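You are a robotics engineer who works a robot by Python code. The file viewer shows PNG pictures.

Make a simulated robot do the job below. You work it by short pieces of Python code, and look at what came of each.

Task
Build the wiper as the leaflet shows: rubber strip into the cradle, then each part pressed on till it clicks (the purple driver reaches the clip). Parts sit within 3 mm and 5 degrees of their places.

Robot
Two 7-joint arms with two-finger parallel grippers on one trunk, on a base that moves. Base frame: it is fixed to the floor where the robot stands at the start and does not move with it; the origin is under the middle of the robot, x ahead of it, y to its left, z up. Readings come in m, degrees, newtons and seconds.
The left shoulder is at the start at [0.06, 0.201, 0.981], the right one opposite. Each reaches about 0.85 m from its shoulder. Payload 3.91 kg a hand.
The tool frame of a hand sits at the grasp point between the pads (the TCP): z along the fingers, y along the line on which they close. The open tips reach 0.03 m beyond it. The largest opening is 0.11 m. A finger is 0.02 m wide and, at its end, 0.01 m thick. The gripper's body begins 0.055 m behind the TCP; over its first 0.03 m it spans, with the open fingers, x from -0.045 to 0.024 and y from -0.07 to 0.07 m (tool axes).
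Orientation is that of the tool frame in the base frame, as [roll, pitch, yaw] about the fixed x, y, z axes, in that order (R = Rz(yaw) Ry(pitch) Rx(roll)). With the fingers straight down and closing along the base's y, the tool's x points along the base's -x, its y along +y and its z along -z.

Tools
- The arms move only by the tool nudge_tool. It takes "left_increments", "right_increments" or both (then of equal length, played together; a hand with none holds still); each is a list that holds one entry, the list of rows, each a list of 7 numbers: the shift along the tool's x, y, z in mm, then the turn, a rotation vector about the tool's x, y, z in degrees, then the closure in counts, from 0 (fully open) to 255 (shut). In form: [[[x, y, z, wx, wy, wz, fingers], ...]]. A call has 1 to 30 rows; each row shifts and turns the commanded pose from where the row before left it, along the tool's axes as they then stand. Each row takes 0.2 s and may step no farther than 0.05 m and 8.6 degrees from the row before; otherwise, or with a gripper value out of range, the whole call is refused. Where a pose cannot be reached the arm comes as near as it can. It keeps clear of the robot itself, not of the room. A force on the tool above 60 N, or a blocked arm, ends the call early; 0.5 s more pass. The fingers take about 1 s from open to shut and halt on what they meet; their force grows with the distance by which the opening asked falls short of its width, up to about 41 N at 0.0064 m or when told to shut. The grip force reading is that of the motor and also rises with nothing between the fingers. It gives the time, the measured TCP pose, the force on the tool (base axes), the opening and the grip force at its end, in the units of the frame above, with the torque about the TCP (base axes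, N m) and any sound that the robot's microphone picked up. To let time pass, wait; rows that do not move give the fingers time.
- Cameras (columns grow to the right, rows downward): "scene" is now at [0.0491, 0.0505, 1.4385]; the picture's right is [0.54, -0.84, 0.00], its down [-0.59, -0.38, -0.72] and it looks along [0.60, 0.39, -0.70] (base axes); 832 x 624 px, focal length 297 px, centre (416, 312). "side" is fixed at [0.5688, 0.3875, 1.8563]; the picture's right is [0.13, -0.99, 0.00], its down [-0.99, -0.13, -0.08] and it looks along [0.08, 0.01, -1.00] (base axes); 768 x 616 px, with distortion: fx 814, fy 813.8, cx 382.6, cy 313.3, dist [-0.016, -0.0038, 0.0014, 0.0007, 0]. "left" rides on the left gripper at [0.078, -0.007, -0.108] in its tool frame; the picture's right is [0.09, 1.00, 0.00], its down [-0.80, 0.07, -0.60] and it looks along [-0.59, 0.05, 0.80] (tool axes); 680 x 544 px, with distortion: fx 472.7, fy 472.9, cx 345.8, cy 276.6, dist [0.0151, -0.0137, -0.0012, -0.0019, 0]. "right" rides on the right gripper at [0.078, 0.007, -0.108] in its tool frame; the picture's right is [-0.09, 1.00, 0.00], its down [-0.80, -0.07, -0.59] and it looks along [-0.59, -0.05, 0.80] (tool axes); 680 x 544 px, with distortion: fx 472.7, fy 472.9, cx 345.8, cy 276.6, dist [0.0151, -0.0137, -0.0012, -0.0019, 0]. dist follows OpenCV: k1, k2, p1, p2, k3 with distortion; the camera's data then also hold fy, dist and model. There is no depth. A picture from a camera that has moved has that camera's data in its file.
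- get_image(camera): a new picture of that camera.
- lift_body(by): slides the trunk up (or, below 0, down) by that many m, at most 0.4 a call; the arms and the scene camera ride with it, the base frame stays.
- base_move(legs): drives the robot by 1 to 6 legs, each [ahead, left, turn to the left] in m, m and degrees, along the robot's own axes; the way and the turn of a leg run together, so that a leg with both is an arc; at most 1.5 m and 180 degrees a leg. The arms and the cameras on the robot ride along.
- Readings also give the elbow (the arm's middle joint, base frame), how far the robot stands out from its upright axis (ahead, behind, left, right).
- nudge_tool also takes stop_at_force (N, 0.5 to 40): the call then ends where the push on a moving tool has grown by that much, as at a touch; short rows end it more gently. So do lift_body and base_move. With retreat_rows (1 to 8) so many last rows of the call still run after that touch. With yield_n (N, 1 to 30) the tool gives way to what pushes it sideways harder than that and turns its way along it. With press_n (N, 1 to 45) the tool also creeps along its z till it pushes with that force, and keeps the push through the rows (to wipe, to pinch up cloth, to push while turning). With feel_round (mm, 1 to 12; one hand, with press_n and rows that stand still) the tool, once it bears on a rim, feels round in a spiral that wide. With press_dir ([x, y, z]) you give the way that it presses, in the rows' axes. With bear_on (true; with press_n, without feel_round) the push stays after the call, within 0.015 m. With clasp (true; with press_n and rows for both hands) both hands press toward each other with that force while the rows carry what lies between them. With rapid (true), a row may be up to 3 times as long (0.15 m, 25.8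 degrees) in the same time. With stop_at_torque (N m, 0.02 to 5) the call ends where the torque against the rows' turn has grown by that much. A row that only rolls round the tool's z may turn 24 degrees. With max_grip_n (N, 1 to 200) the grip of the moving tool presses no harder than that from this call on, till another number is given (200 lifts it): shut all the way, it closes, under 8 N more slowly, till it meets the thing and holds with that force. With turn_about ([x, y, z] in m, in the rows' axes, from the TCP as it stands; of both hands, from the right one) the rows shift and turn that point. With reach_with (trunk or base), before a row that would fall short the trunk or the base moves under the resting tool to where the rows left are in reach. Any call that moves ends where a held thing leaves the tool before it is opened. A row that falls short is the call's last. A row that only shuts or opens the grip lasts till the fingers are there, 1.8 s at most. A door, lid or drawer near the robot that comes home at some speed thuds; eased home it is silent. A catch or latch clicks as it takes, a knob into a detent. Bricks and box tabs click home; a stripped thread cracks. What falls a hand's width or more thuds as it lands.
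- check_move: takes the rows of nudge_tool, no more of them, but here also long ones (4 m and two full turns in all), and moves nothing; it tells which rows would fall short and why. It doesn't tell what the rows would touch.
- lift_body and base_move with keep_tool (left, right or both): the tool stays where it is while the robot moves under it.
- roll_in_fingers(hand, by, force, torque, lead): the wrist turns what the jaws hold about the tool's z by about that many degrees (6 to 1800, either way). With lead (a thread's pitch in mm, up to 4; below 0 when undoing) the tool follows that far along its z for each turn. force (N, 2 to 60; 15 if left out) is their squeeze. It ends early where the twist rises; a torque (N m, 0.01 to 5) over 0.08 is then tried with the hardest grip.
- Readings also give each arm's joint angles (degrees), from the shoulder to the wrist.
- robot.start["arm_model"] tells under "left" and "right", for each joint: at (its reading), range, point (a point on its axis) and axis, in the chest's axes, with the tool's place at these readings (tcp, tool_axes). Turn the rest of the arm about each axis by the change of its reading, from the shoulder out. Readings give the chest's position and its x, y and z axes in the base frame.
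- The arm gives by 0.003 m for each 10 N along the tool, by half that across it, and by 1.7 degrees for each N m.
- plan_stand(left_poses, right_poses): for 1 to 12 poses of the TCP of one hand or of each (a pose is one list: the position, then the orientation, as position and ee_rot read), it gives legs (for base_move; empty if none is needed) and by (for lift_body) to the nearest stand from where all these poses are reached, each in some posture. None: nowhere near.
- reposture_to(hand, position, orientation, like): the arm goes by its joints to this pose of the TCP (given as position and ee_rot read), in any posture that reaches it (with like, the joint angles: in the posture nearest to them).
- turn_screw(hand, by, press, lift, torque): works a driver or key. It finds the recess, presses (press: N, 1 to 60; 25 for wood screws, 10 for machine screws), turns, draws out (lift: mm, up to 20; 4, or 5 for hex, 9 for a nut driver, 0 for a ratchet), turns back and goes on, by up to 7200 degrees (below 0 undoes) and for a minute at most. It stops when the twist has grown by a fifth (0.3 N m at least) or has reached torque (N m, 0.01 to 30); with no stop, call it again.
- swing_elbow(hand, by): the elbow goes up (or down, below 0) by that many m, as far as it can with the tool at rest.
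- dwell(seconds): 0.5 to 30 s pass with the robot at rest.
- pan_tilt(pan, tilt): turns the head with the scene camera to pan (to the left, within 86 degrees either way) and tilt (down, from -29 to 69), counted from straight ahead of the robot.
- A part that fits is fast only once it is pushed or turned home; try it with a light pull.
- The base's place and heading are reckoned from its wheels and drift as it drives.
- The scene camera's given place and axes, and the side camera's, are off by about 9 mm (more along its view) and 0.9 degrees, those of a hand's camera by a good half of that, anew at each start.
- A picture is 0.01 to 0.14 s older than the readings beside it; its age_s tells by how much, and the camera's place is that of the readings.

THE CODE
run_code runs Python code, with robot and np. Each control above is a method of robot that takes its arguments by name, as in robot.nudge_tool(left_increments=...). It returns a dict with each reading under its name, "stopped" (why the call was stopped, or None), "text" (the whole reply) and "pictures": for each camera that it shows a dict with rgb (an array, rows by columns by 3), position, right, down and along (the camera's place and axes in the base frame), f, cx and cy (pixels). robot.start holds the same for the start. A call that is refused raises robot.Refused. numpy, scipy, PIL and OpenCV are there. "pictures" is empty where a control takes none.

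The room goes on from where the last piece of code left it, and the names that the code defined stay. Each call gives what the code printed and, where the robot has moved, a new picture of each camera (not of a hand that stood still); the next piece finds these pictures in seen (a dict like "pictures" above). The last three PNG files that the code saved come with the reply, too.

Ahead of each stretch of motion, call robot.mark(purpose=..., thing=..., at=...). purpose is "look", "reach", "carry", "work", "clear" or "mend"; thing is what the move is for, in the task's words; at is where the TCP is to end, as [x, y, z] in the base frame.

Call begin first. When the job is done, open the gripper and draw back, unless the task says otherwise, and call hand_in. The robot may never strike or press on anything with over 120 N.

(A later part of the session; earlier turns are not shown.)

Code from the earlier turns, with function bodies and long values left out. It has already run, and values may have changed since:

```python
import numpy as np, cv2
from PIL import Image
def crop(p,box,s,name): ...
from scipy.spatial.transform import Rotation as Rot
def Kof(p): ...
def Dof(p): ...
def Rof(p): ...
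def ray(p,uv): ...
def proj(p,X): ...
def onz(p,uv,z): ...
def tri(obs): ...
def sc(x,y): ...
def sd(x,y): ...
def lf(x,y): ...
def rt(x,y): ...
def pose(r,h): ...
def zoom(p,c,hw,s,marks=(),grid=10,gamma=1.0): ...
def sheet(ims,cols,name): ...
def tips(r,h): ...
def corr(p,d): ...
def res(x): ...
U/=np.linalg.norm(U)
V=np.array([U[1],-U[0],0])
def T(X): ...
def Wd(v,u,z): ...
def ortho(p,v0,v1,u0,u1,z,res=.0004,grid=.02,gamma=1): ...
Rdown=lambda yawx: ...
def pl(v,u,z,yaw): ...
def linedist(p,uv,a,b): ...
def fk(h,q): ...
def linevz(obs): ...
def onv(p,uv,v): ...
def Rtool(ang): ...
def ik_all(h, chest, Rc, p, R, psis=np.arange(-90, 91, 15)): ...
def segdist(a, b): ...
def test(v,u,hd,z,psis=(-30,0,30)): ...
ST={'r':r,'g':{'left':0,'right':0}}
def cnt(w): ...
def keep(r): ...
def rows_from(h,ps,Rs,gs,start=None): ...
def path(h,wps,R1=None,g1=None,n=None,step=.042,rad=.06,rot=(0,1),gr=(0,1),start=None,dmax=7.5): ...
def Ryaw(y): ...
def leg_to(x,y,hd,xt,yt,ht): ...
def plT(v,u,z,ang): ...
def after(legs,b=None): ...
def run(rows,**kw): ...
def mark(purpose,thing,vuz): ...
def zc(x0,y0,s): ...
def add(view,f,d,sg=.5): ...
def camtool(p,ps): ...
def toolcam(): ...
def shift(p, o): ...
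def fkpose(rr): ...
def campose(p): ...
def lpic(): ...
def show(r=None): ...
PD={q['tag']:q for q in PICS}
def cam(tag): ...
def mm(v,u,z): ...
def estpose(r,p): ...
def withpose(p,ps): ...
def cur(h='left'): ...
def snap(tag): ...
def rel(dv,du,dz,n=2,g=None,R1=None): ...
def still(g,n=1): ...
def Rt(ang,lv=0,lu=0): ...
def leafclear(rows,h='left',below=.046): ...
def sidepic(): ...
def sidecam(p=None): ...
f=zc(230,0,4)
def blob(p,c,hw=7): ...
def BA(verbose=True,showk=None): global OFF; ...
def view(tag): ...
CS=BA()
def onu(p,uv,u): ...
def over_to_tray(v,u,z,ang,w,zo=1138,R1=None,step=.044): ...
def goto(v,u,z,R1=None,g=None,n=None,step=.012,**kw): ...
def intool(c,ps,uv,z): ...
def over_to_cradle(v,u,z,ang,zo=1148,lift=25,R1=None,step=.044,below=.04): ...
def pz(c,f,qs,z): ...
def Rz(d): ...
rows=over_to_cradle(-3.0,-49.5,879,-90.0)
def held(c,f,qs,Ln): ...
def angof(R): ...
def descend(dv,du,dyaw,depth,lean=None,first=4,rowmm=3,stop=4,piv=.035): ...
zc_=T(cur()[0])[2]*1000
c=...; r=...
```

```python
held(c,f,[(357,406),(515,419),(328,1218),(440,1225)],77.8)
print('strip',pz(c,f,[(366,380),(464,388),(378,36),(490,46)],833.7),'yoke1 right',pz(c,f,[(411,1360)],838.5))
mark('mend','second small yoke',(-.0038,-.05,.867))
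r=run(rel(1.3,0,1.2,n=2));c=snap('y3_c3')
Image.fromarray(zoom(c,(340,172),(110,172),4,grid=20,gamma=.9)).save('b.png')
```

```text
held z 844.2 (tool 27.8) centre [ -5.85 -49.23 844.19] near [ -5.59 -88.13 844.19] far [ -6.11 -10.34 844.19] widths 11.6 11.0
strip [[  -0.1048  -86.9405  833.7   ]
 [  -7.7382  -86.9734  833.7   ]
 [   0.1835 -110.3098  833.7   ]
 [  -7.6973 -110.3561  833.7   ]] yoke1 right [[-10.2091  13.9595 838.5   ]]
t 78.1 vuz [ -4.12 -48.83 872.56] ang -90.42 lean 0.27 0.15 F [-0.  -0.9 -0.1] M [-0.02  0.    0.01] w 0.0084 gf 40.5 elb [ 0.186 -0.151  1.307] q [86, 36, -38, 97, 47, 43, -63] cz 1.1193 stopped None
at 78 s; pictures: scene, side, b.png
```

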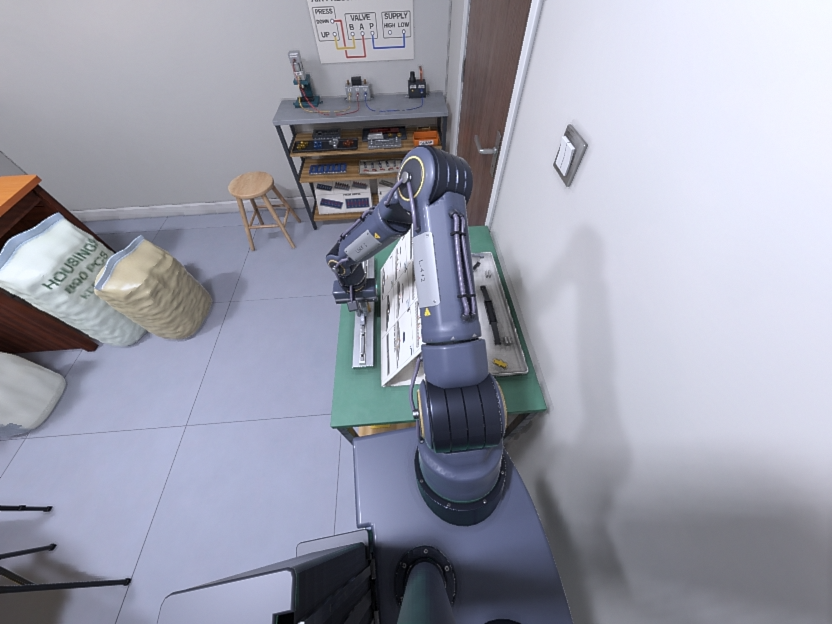

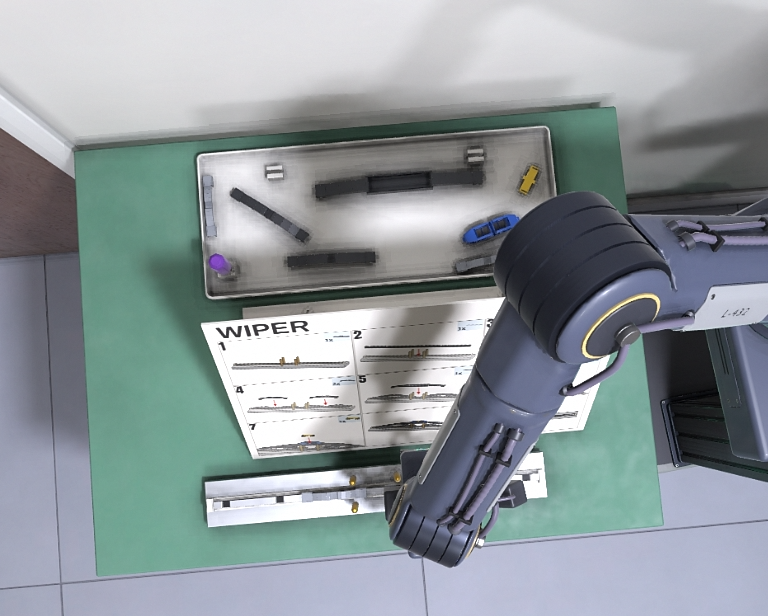

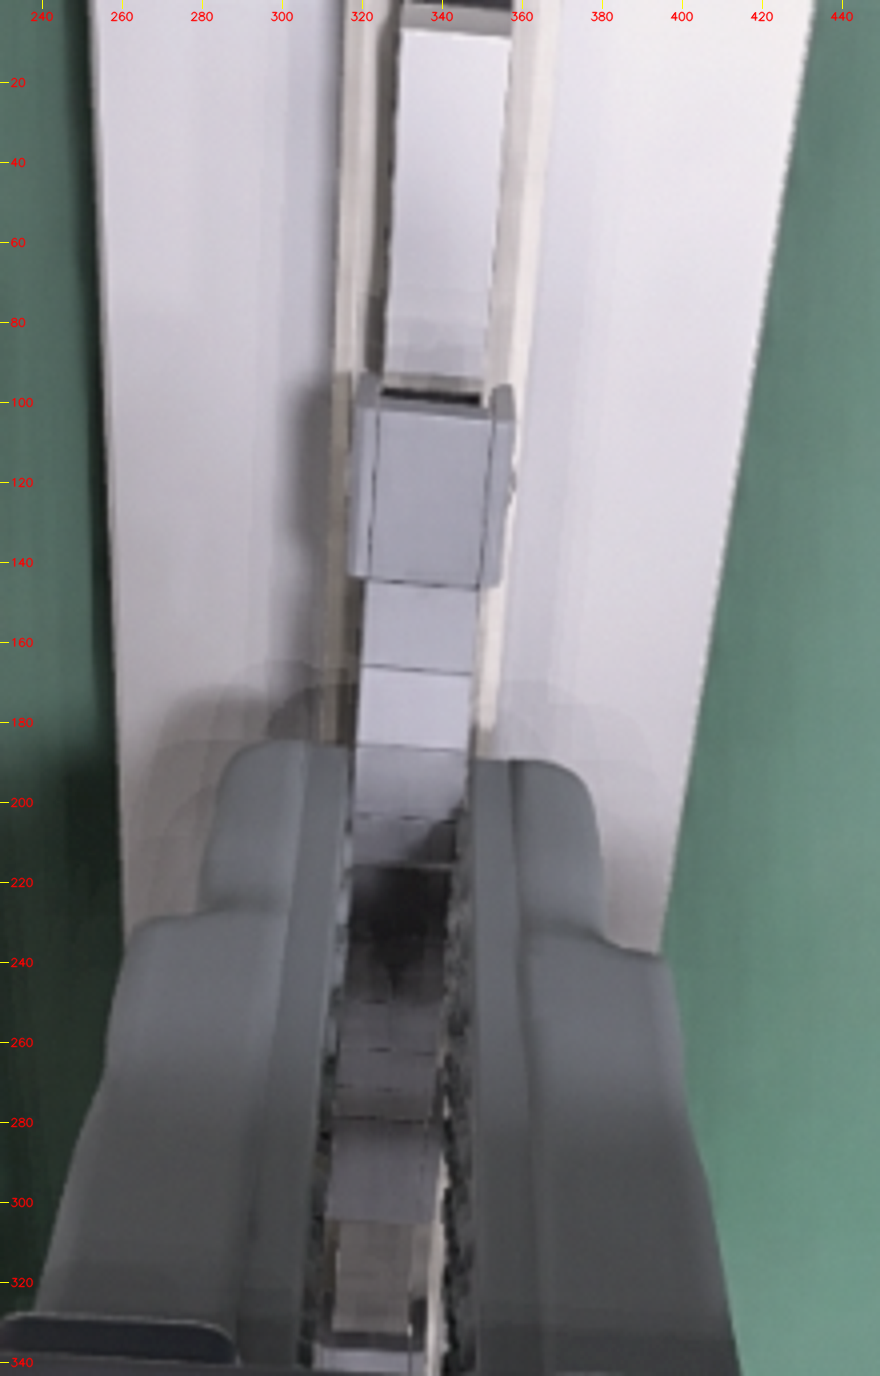

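```python
mark('work','second small yoke',(-.004,-.049,.867))
r=run(still(255,9),press_n=20);c=snap('y3_c4')
Image.fromarray(zoom(c,(340,172),(110,172),4,grid=20,gamma=.9)).save('b.png')
```

```text
t 80.1 vuz [ -3.35 -50.6  865.87] ang -90.31 lean 0.23 0.37 F [ 1.4 -2.1 20.1] M [-0.11 -0.08  0.  ] w 0.0084 gf 40.9 elb [ 0.179 -0.146  1.301] q [86, 37, -37, 96, 48, 42, -64] cz 1.1183 stopped None
   >> heard: snap
at 80 s; pictures: scene, left, side, b.png
```

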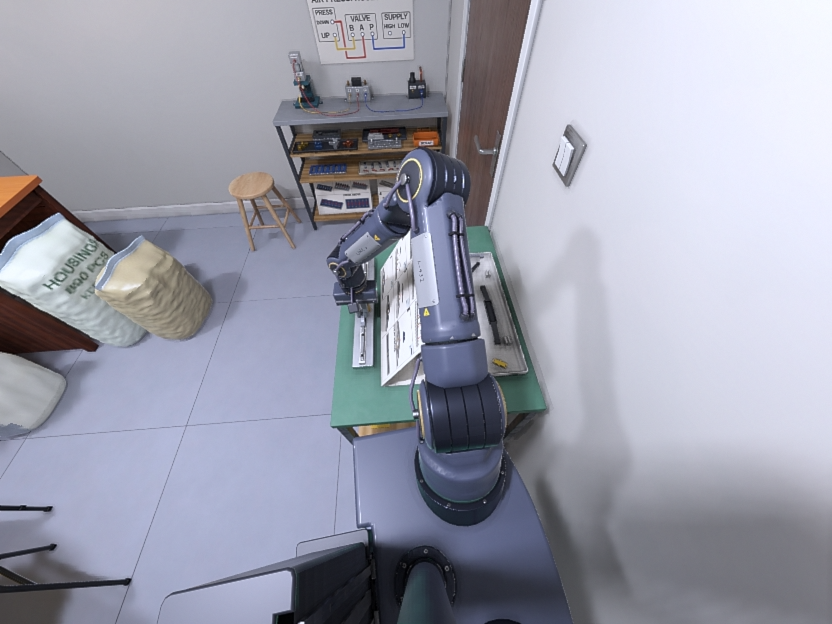

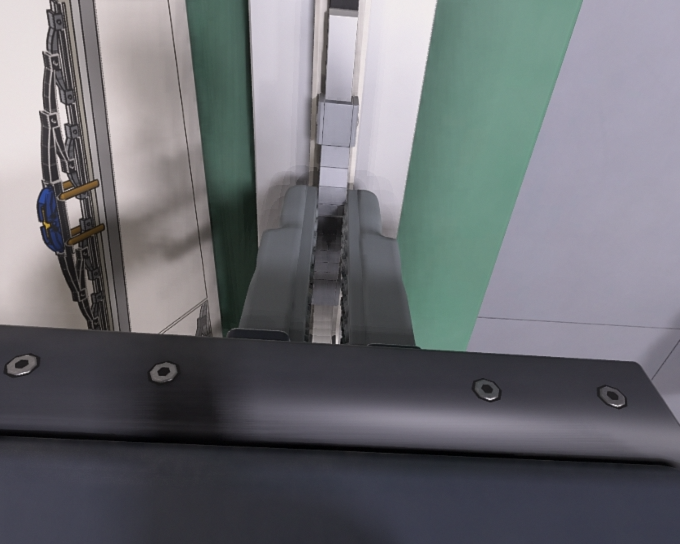

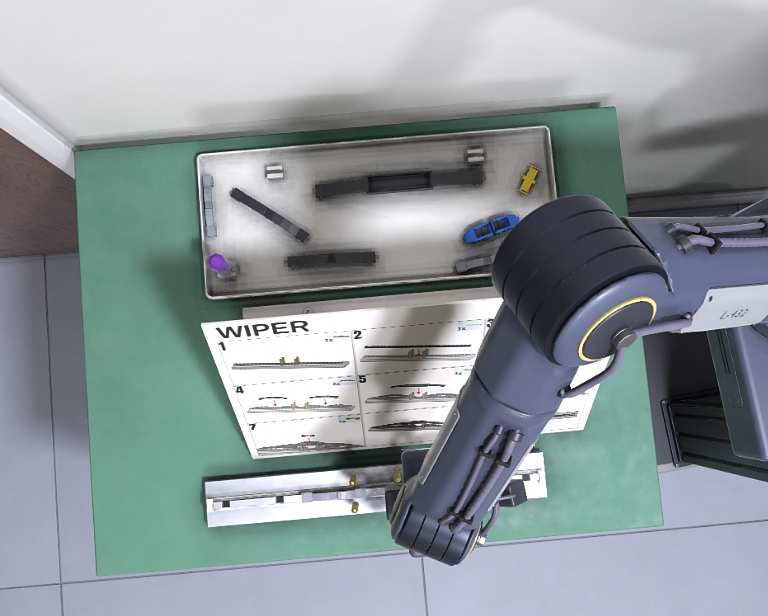

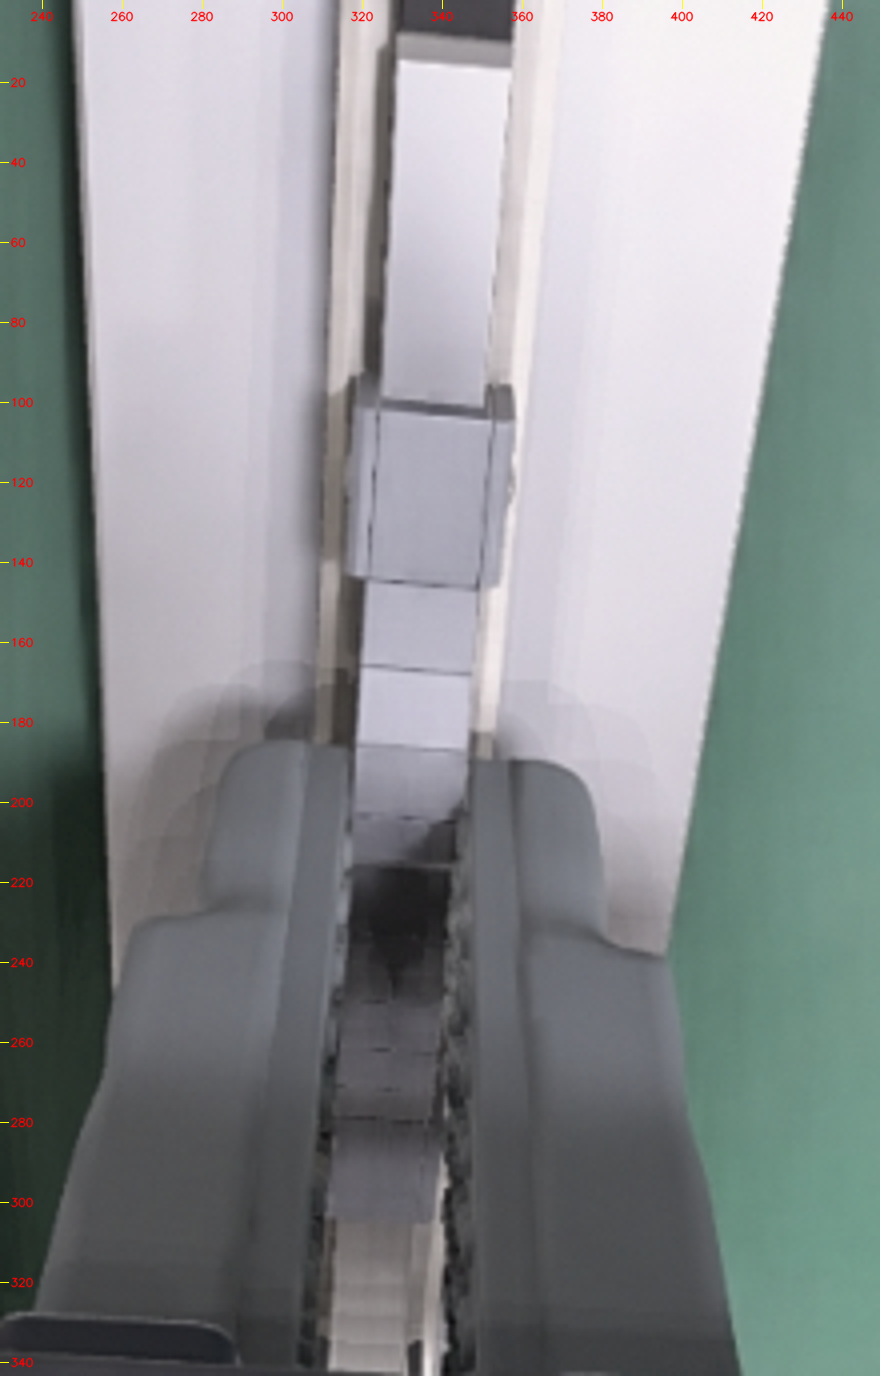

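```python
fy=zc(460,90,7)
a=pz(cam('y2_h'),fy,[(215,1075),(200,1238),(1518,988),(1462,1137)],815);print(a,a.mean(0),np.linalg.norm(a[:2].mean(0)-a[2:].mean(0)),np.degrees(np.arctan2(*(a[2:].mean(0)-a[:2].mean(0))[[1,0]])))
sheet([ortho(cam(t),.235,.29,-.21,-.03,.815,res=.000125,grid=.005,gamma=.7) for t in('y2_h','y2_pre','in1')],1,'a.png')
sheet([ortho(cam(t),.235,.29,-.21,-.03,.815,res=.000125,grid=.005,gamma=.7) for t in('stand',)]+[ortho(CS[t],.235,.29,-.21,-.03,.815,res=.000125,grid=.005,gamma=.7) for t in('L1','S')],1,'b.png')
sheet([ortho(CS[t],.26,.44,.15,.21,.815,res=.00015,grid=.005,gamma=.9) for t in('S','L1','stand')],3,'c.png')
```

```text
[[ 273.5647 -119.9727  815.    ]
 [ 261.2583 -121.8508  815.    ]
 [ 282.799  -197.8671  815.    ]
 [ 271.9732 -199.4246  815.    ]] [ 272.3988 -159.7788  815.    ] 78.37142624705714 -82.68794106766835
at 80 s; pictures: a.png, b.png, c.png
```

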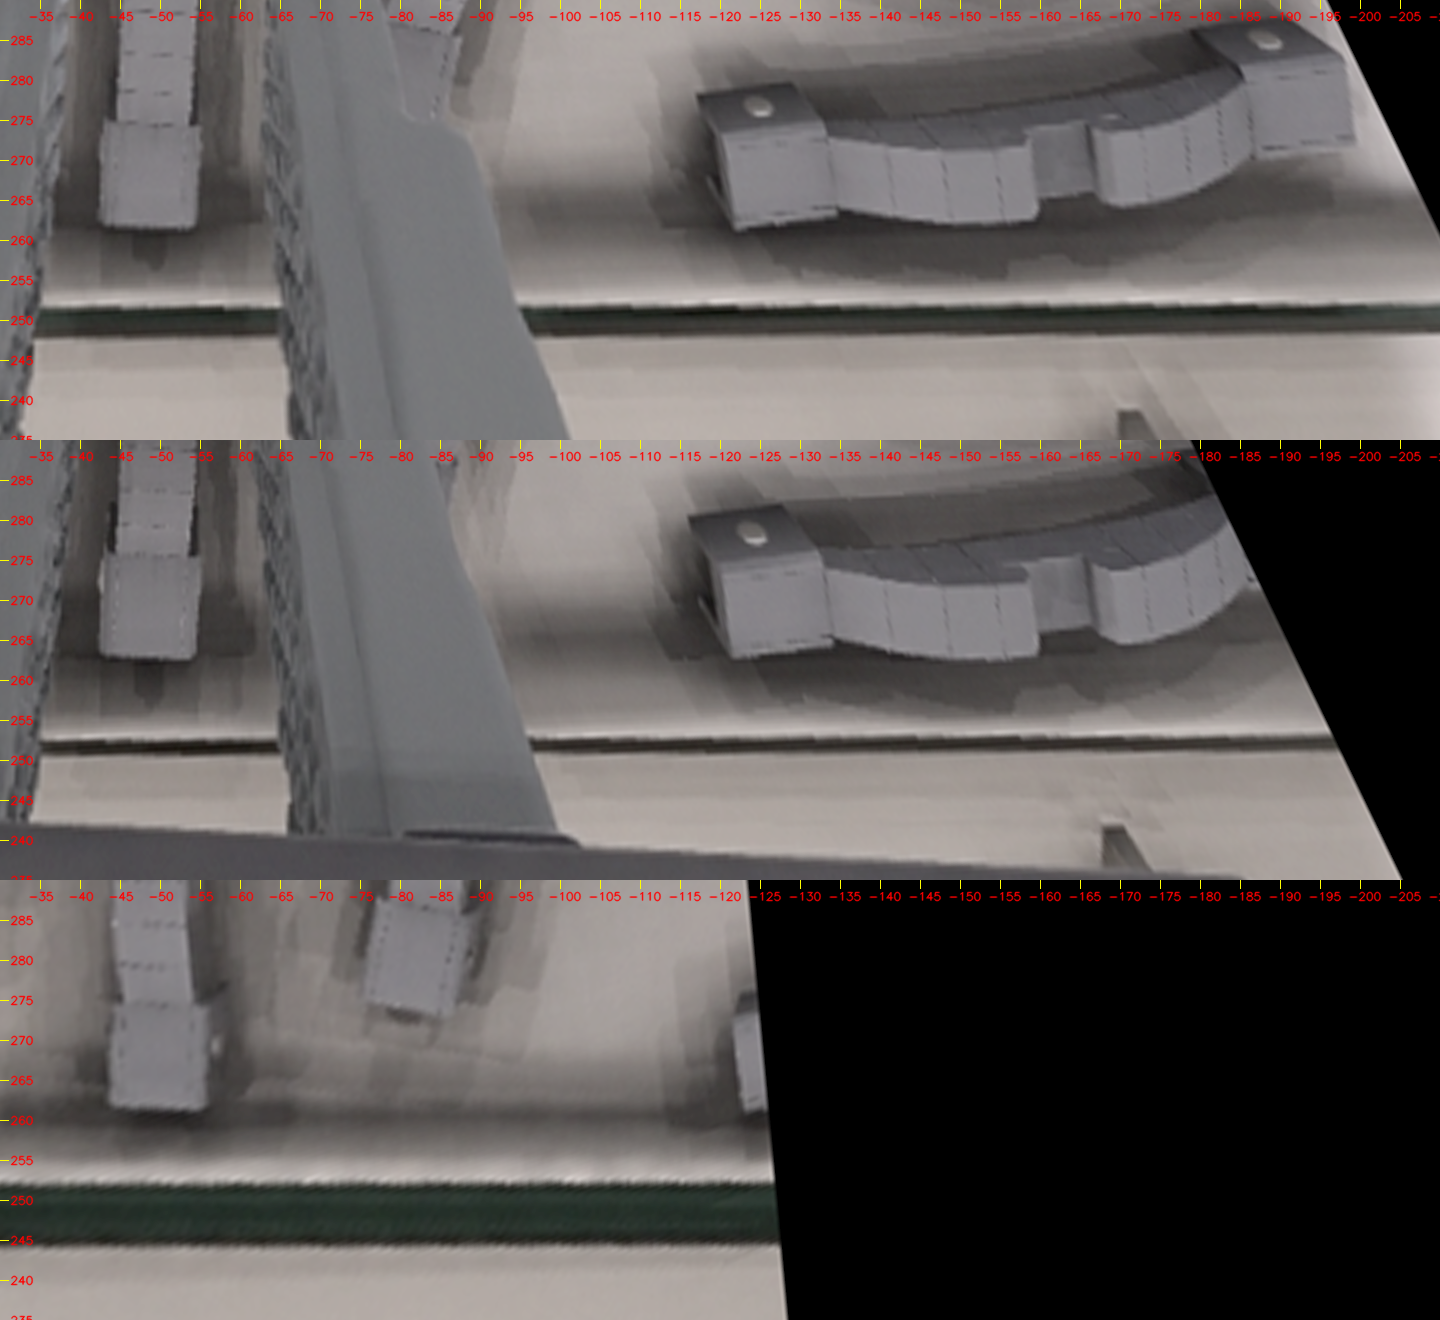

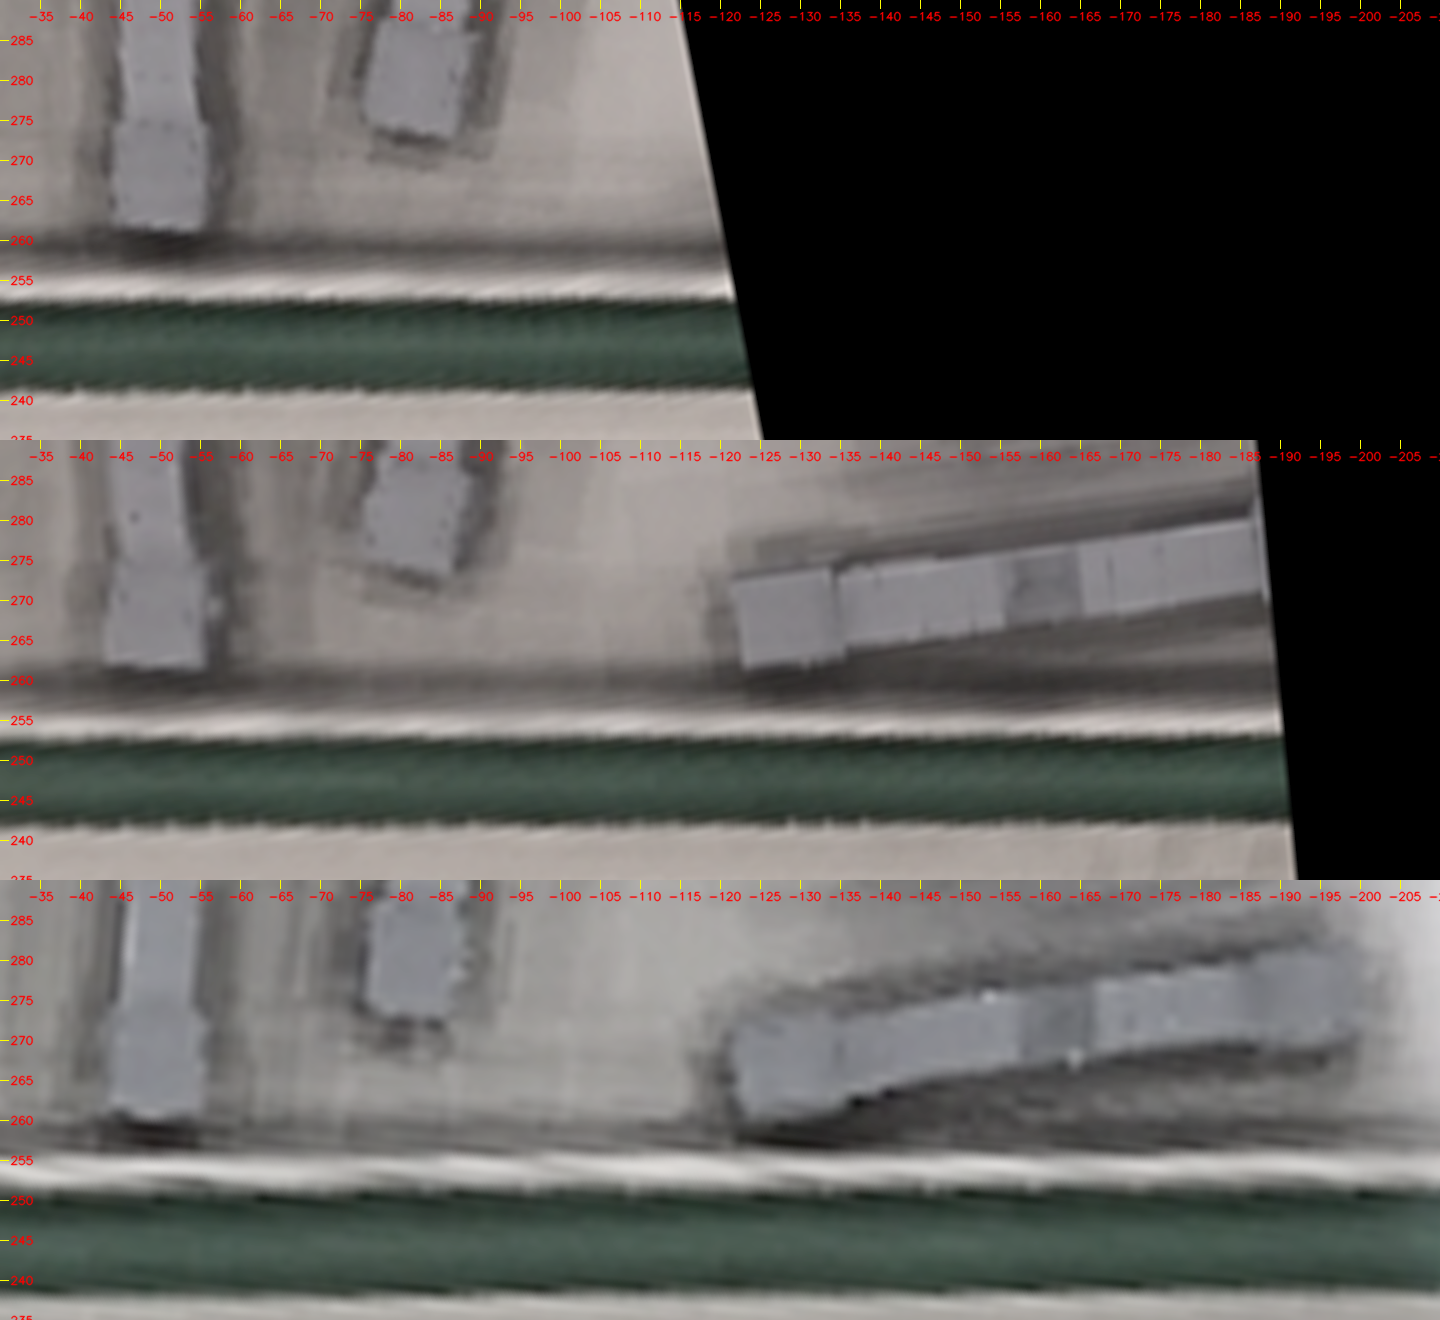

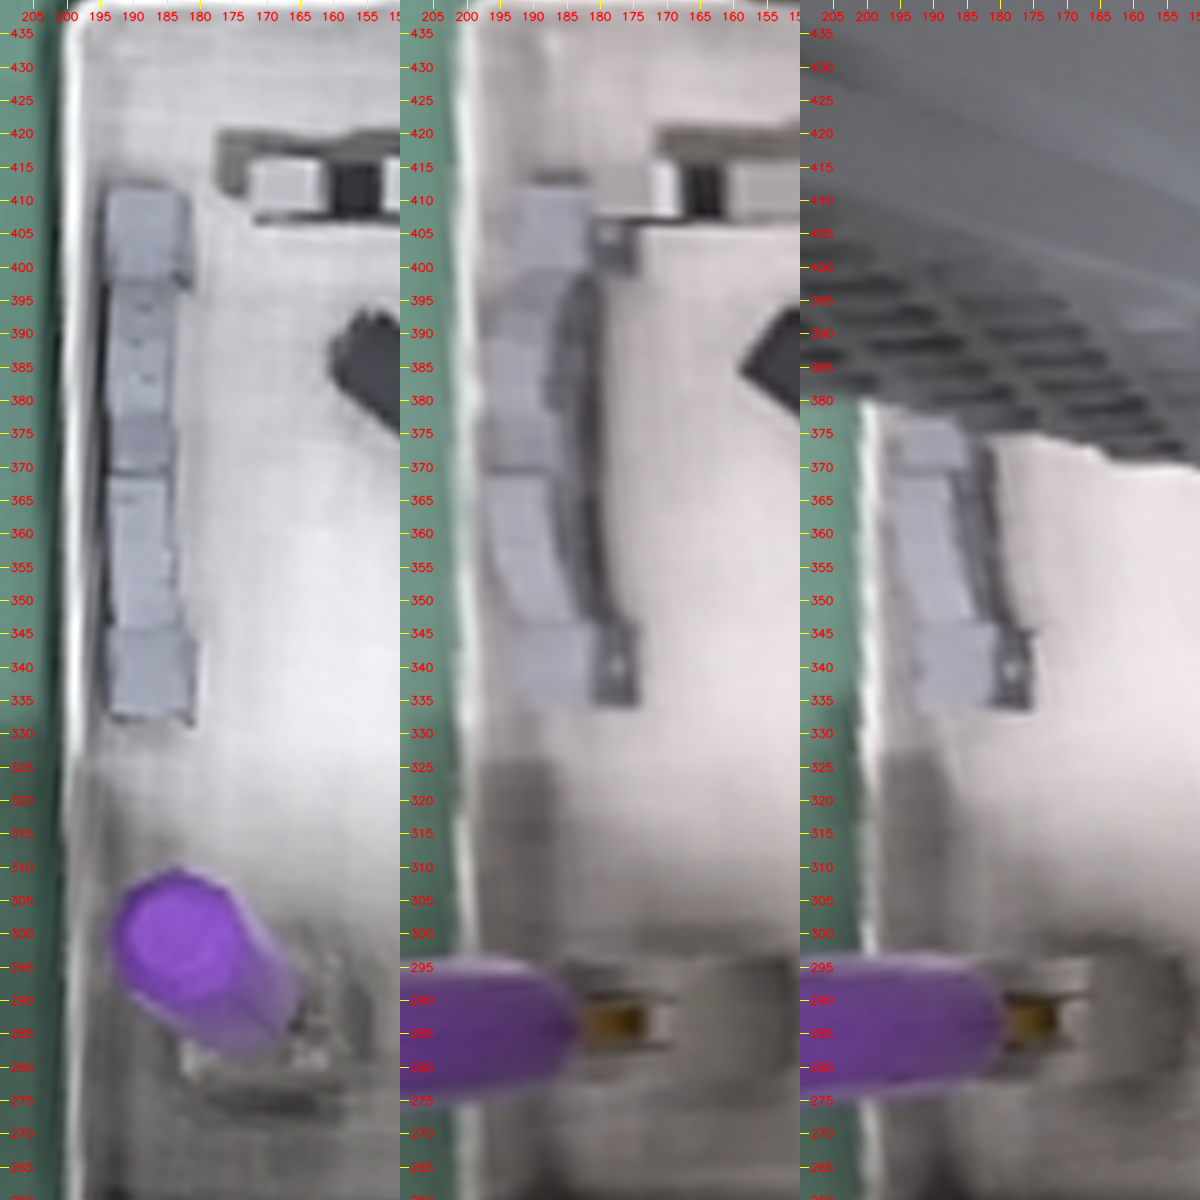

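```python
def release(unload=10.5,w=.02):
    g=cnt(w);return run(rel(0,0,unload,n=2)+still(g,2))
mark('clear','second small yoke',(-.004,-.05,.915))
r=release();c=snap('y3_c5')
mark('reach','third small yoke',(.272,-.160,.847))
p=T(cur()[0])*1000
rows=path('left',[mm(p[0],p[1],915),mm(95,-80,1138),mm(312,-150,1138),mm(305,-160,930),mm(277,-160.3,880)],Rt(-82.7,-2,0),cnt(.02),rad=[.08,.08,.08,.04],step=.044,rot=(.12,.8))
print(len(rows),leafclear(rows,below=.03),robot.check_move(left_increments=[rows])['text'])
r=run(rows);c=snap('y4_h');sc_=sidecam()
Image.fromarray(ortho(c,.235,.33,-.22,-.1,.815,res=.000125,grid=.005)).save('a.png')
Image.fromarray(zoom(sc_,(510,260),(100,80),6,grid=20,gamma=.8)).save('b.png')
Image.fromarray(ortho(sc_,-.04,.04,-.22,.22,.838,res=.00025,grid=.01,gamma=1.5)).save('c.png')
```

```text
t 81.4 vuz [ -3.09 -50.74 868.41] ang -90.40 lean 0.34 0.14 F [-0.9 -0.3  0.7] M [-0.02 -0.01  0.03] w 0.0202 gf 0.1 elb [ 0.183 -0.148  1.304] q [86, 37, -38, 97, 47, 43, -63] cz 1.1186 stopped None
19 0.043 every row is in reach
t 85.6 vuz [ 275.14 -159.17  879.37] ang -82.82 lean -2.27 -0.03 F [-0.5  0.1  0.5] M [-0.   -0.02  0.  ] w 0.0202 gf 0.1 elb [ 0.247 -0.228  1.385] q [54, 20, -14, 128, -20, 16, 43] cz 1.1192 stopped None
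at 86 s; pictures: scene, left, side, a.png, b.png, c.png
```

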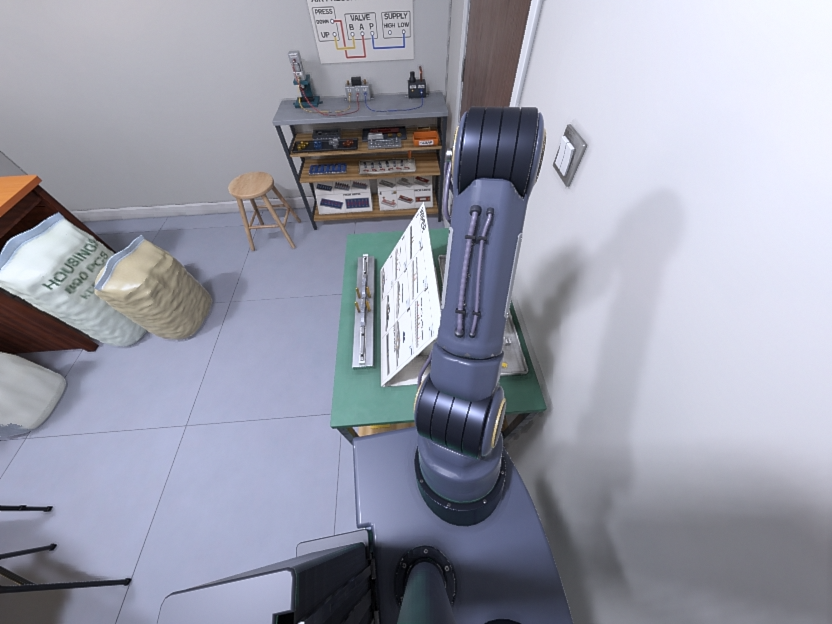

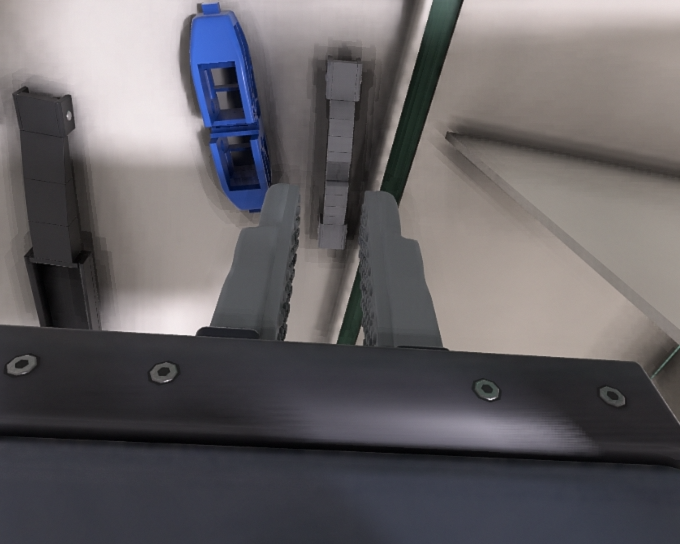

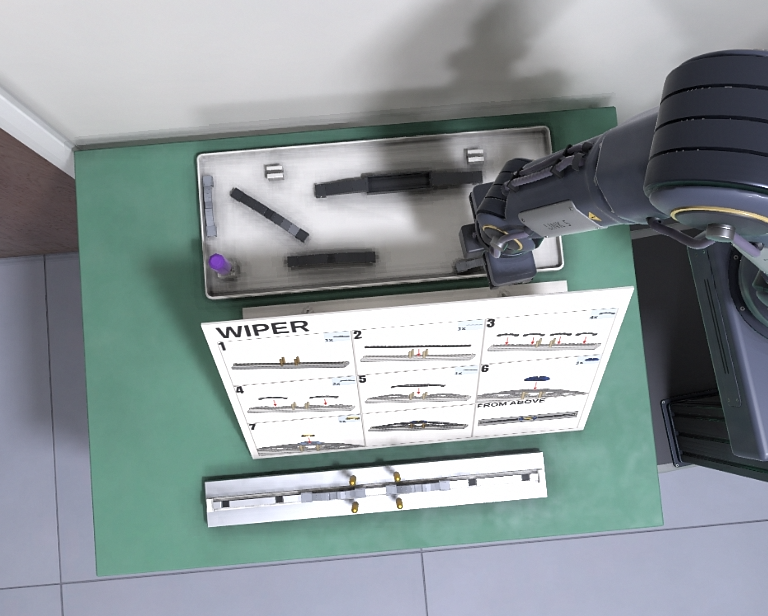

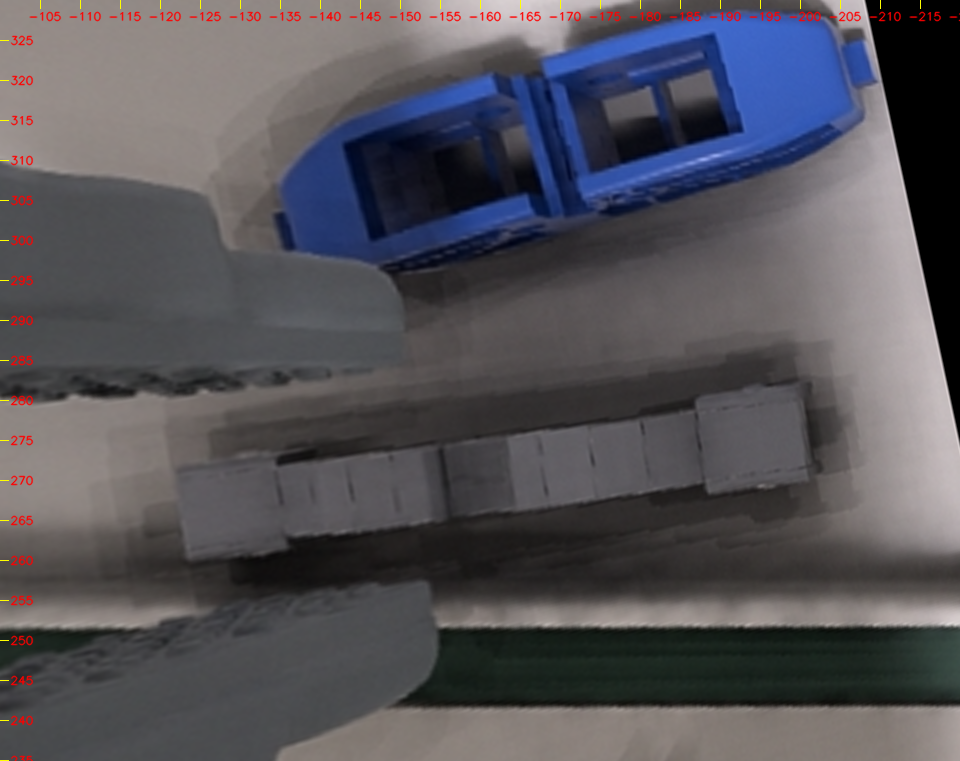

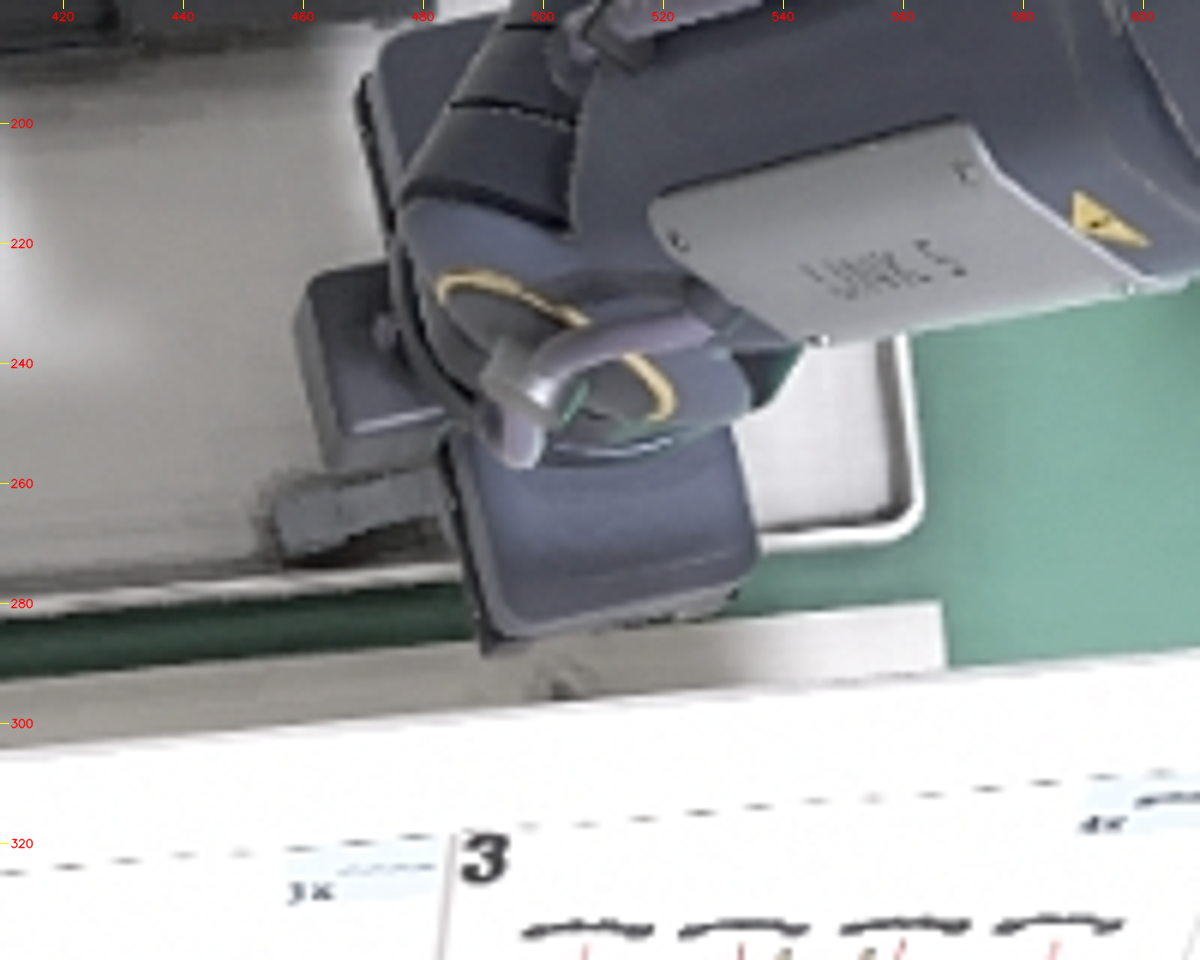

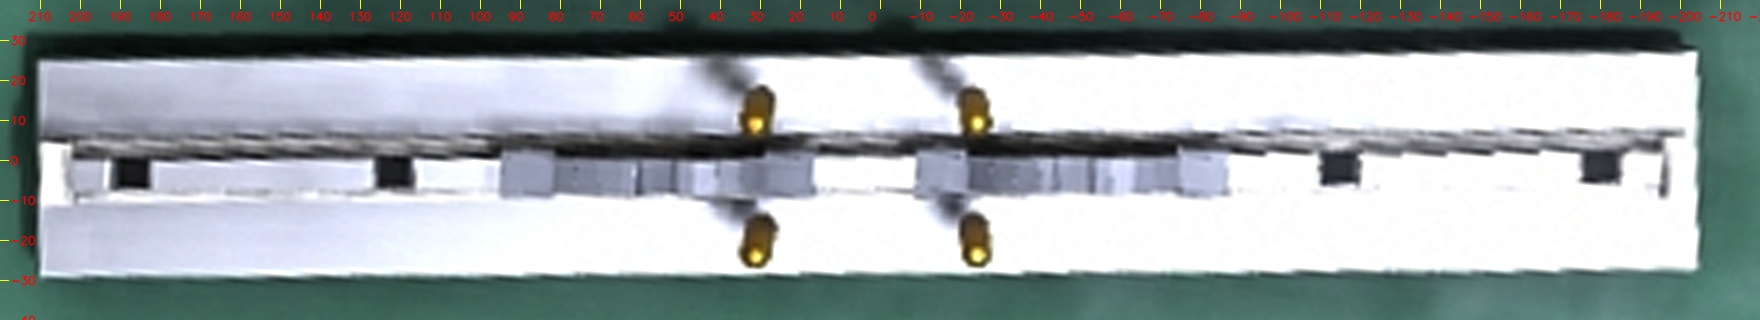

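```python
p,R=cur();g=ST['g']['left'];R1=Rt(-82.6,-.8,0)
r=run(path('left',[mm(271.5,-161.6,853)],R1,n=4))
r=run(rel(0,0,-9,n=4),stop_at_force=2.5);c=snap('y4_pre')
Image.fromarray(zoom(c,(340,190),(110,150),4,grid=20,gamma=.7)).save('a.png')
```

```text
t 86.7 vuz [ 272.77 -161.46  852.77] ang -82.30 lean -0.74 0.26 F [-0.2  0.7  0.5] M [ 0.   -0.03  0.02] w 0.0202 gf 0.0 elb [ 0.249 -0.206  1.367] q [58, 25, -12, 128, -18, 9, 41] cz 1.1192 stopped None
t 88.2 vuz [ 272.66 -161.38  845.34] ang -82.34 lean -0.88 0.26 F [-1.6  0.3  1.4] M [0.01 0.05 0.02] w 0.0203 gf 0.1 elb [ 0.255 -0.202  1.36 ] q [58, 26, -13, 128, -18, 8, 42] cz 1.1192 stopped stopped in row 4 (left hand): the force on the tool changed by as much as was asked; the commanded pose now lies on the row's line, as far along as the tool got
   >> stopped in row 4 (left hand): the force on the tool changed by as much as was asked; the commanded pose now lies on the row's line, as far along as the tool got
at 88 s; pictures: scene, left, side, a.png
```

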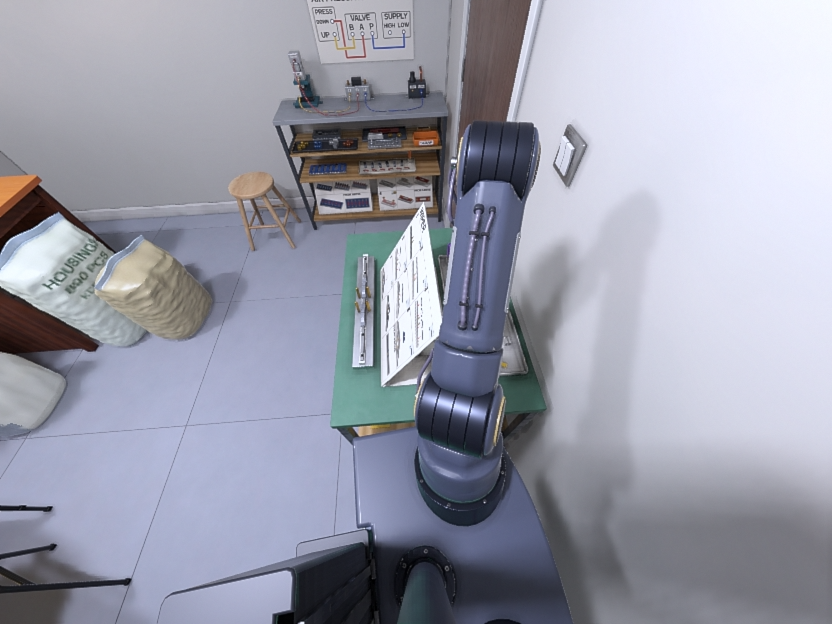

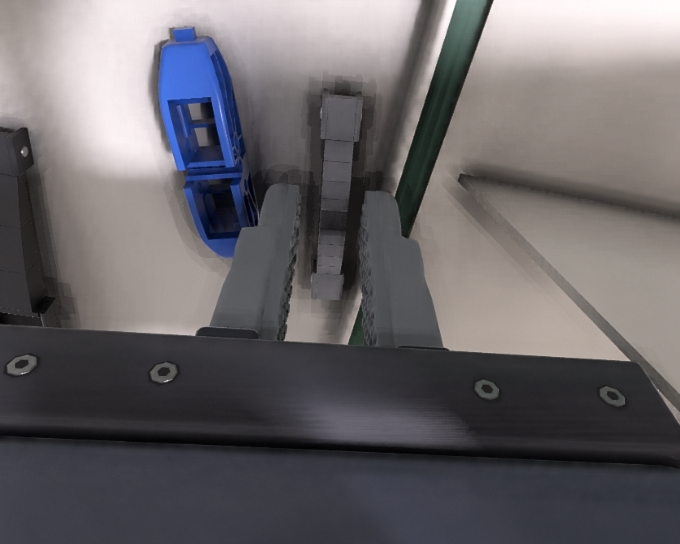

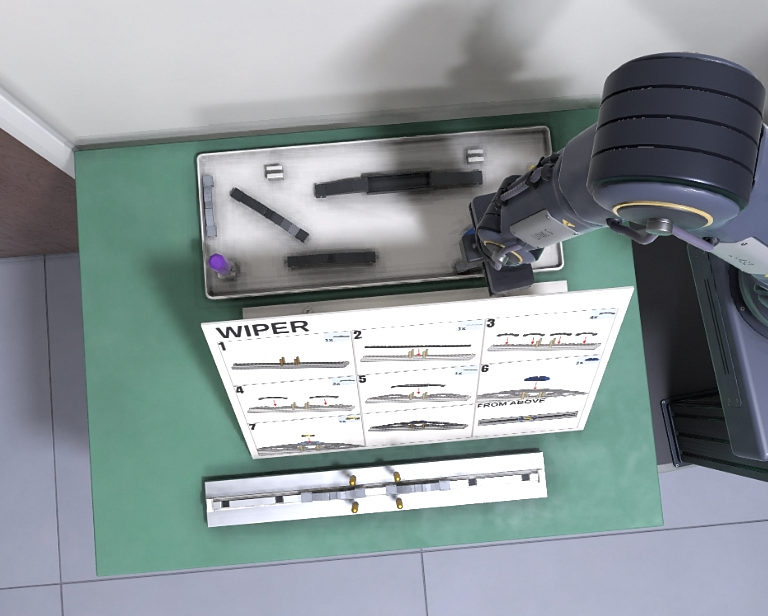

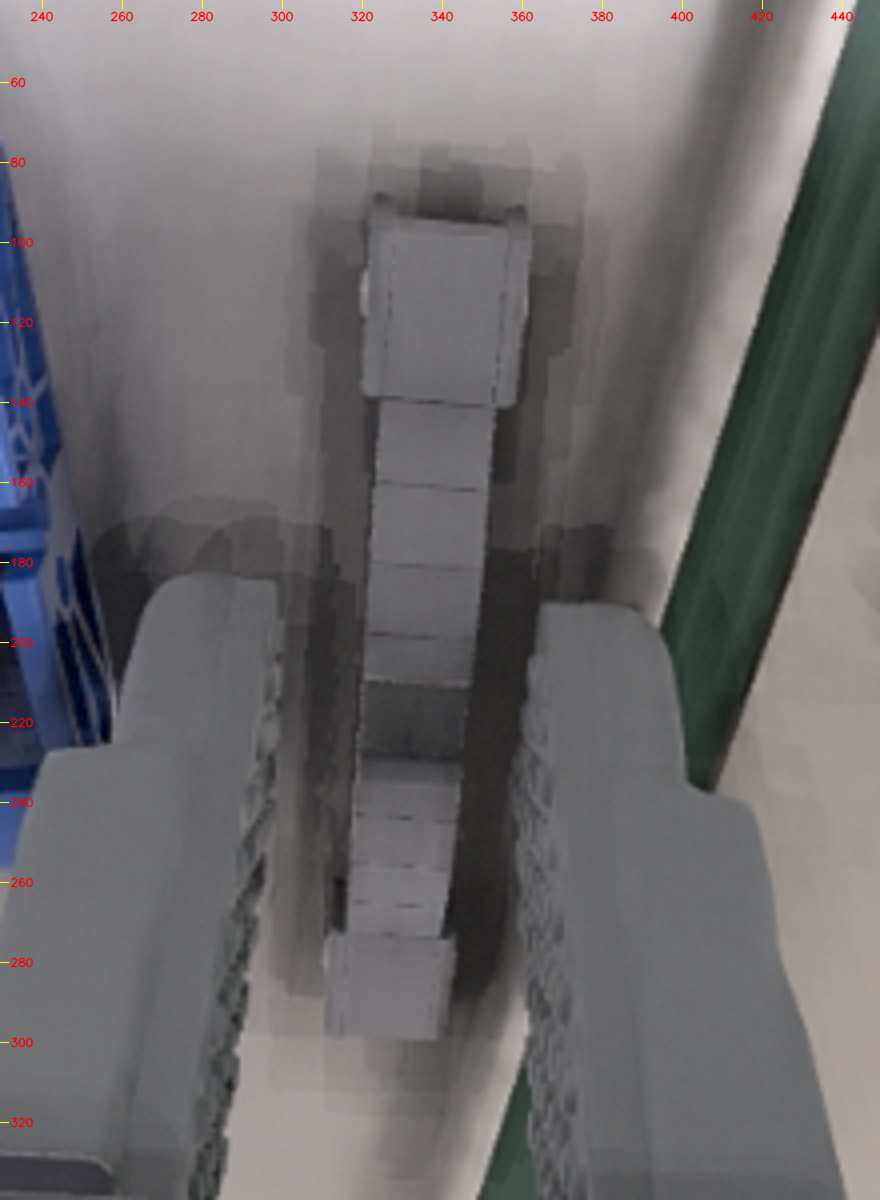

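```python
r=run(rel(-.5,0,.9,n=1)+still(255));c=snap('y4_grip')
Image.fromarray(zoom(c,(340,190),(70,130),5,grid=20,gamma=.7)).save('a.png')
assert .0075<r['left_width']<.009
mark('carry','third small yoke',(-.003,-.1495,.868))
p=T(cur()[0])*1000
rows=path('left',[mm(p[0],p[1],p[2]+22),mm(305,-160,930),mm(310,-155,1148),mm(95,-150,1148),mm(-3.3,-149.5,935),mm(-3.3,-149.5,879)],Rt(-90.1,0,.25),rad=[.012,.04,.08,.08,.04],step=.044,rot=(.18,.85))
print(len(rows),leafclear(rows,below=.04),robot.check_move(left_increments=[rows])['text'])
r=run(rows);c=snap('y4_c1')
Image.fromarray(zoom(c,(340,172),(110,172),4,grid=20,gamma=.9)).save('b.png')
```

```text
t 89.0 vuz [ 273.72 -162.62  846.54] ang -82.30 lean -0.90 0.15 F [0.5 0.1 0.1] M [ 0.01 -0.01  0.  ] w 0.0081 gf 41.1 elb [ 0.257 -0.201  1.361] q [58, 26, -13, 128, -18, 8, 42] cz 1.1192 stopped None
20 0.043 every row is in reach
t 93.5 vuz [  -5.3  -149.09  877.05] ang -89.94 lean 0.44 0.07 F [ 0.4 -0.4  0.7] M [-0.02  0.   -0.01] w 0.0086 gf 41.1 elb [-0.001 -0.295  1.358] q [-19, -35, -128, 115, -38, 28, -3] cz 1.1195 stopped None
at 94 s; pictures: scene, left, side, a.png, b.png
```

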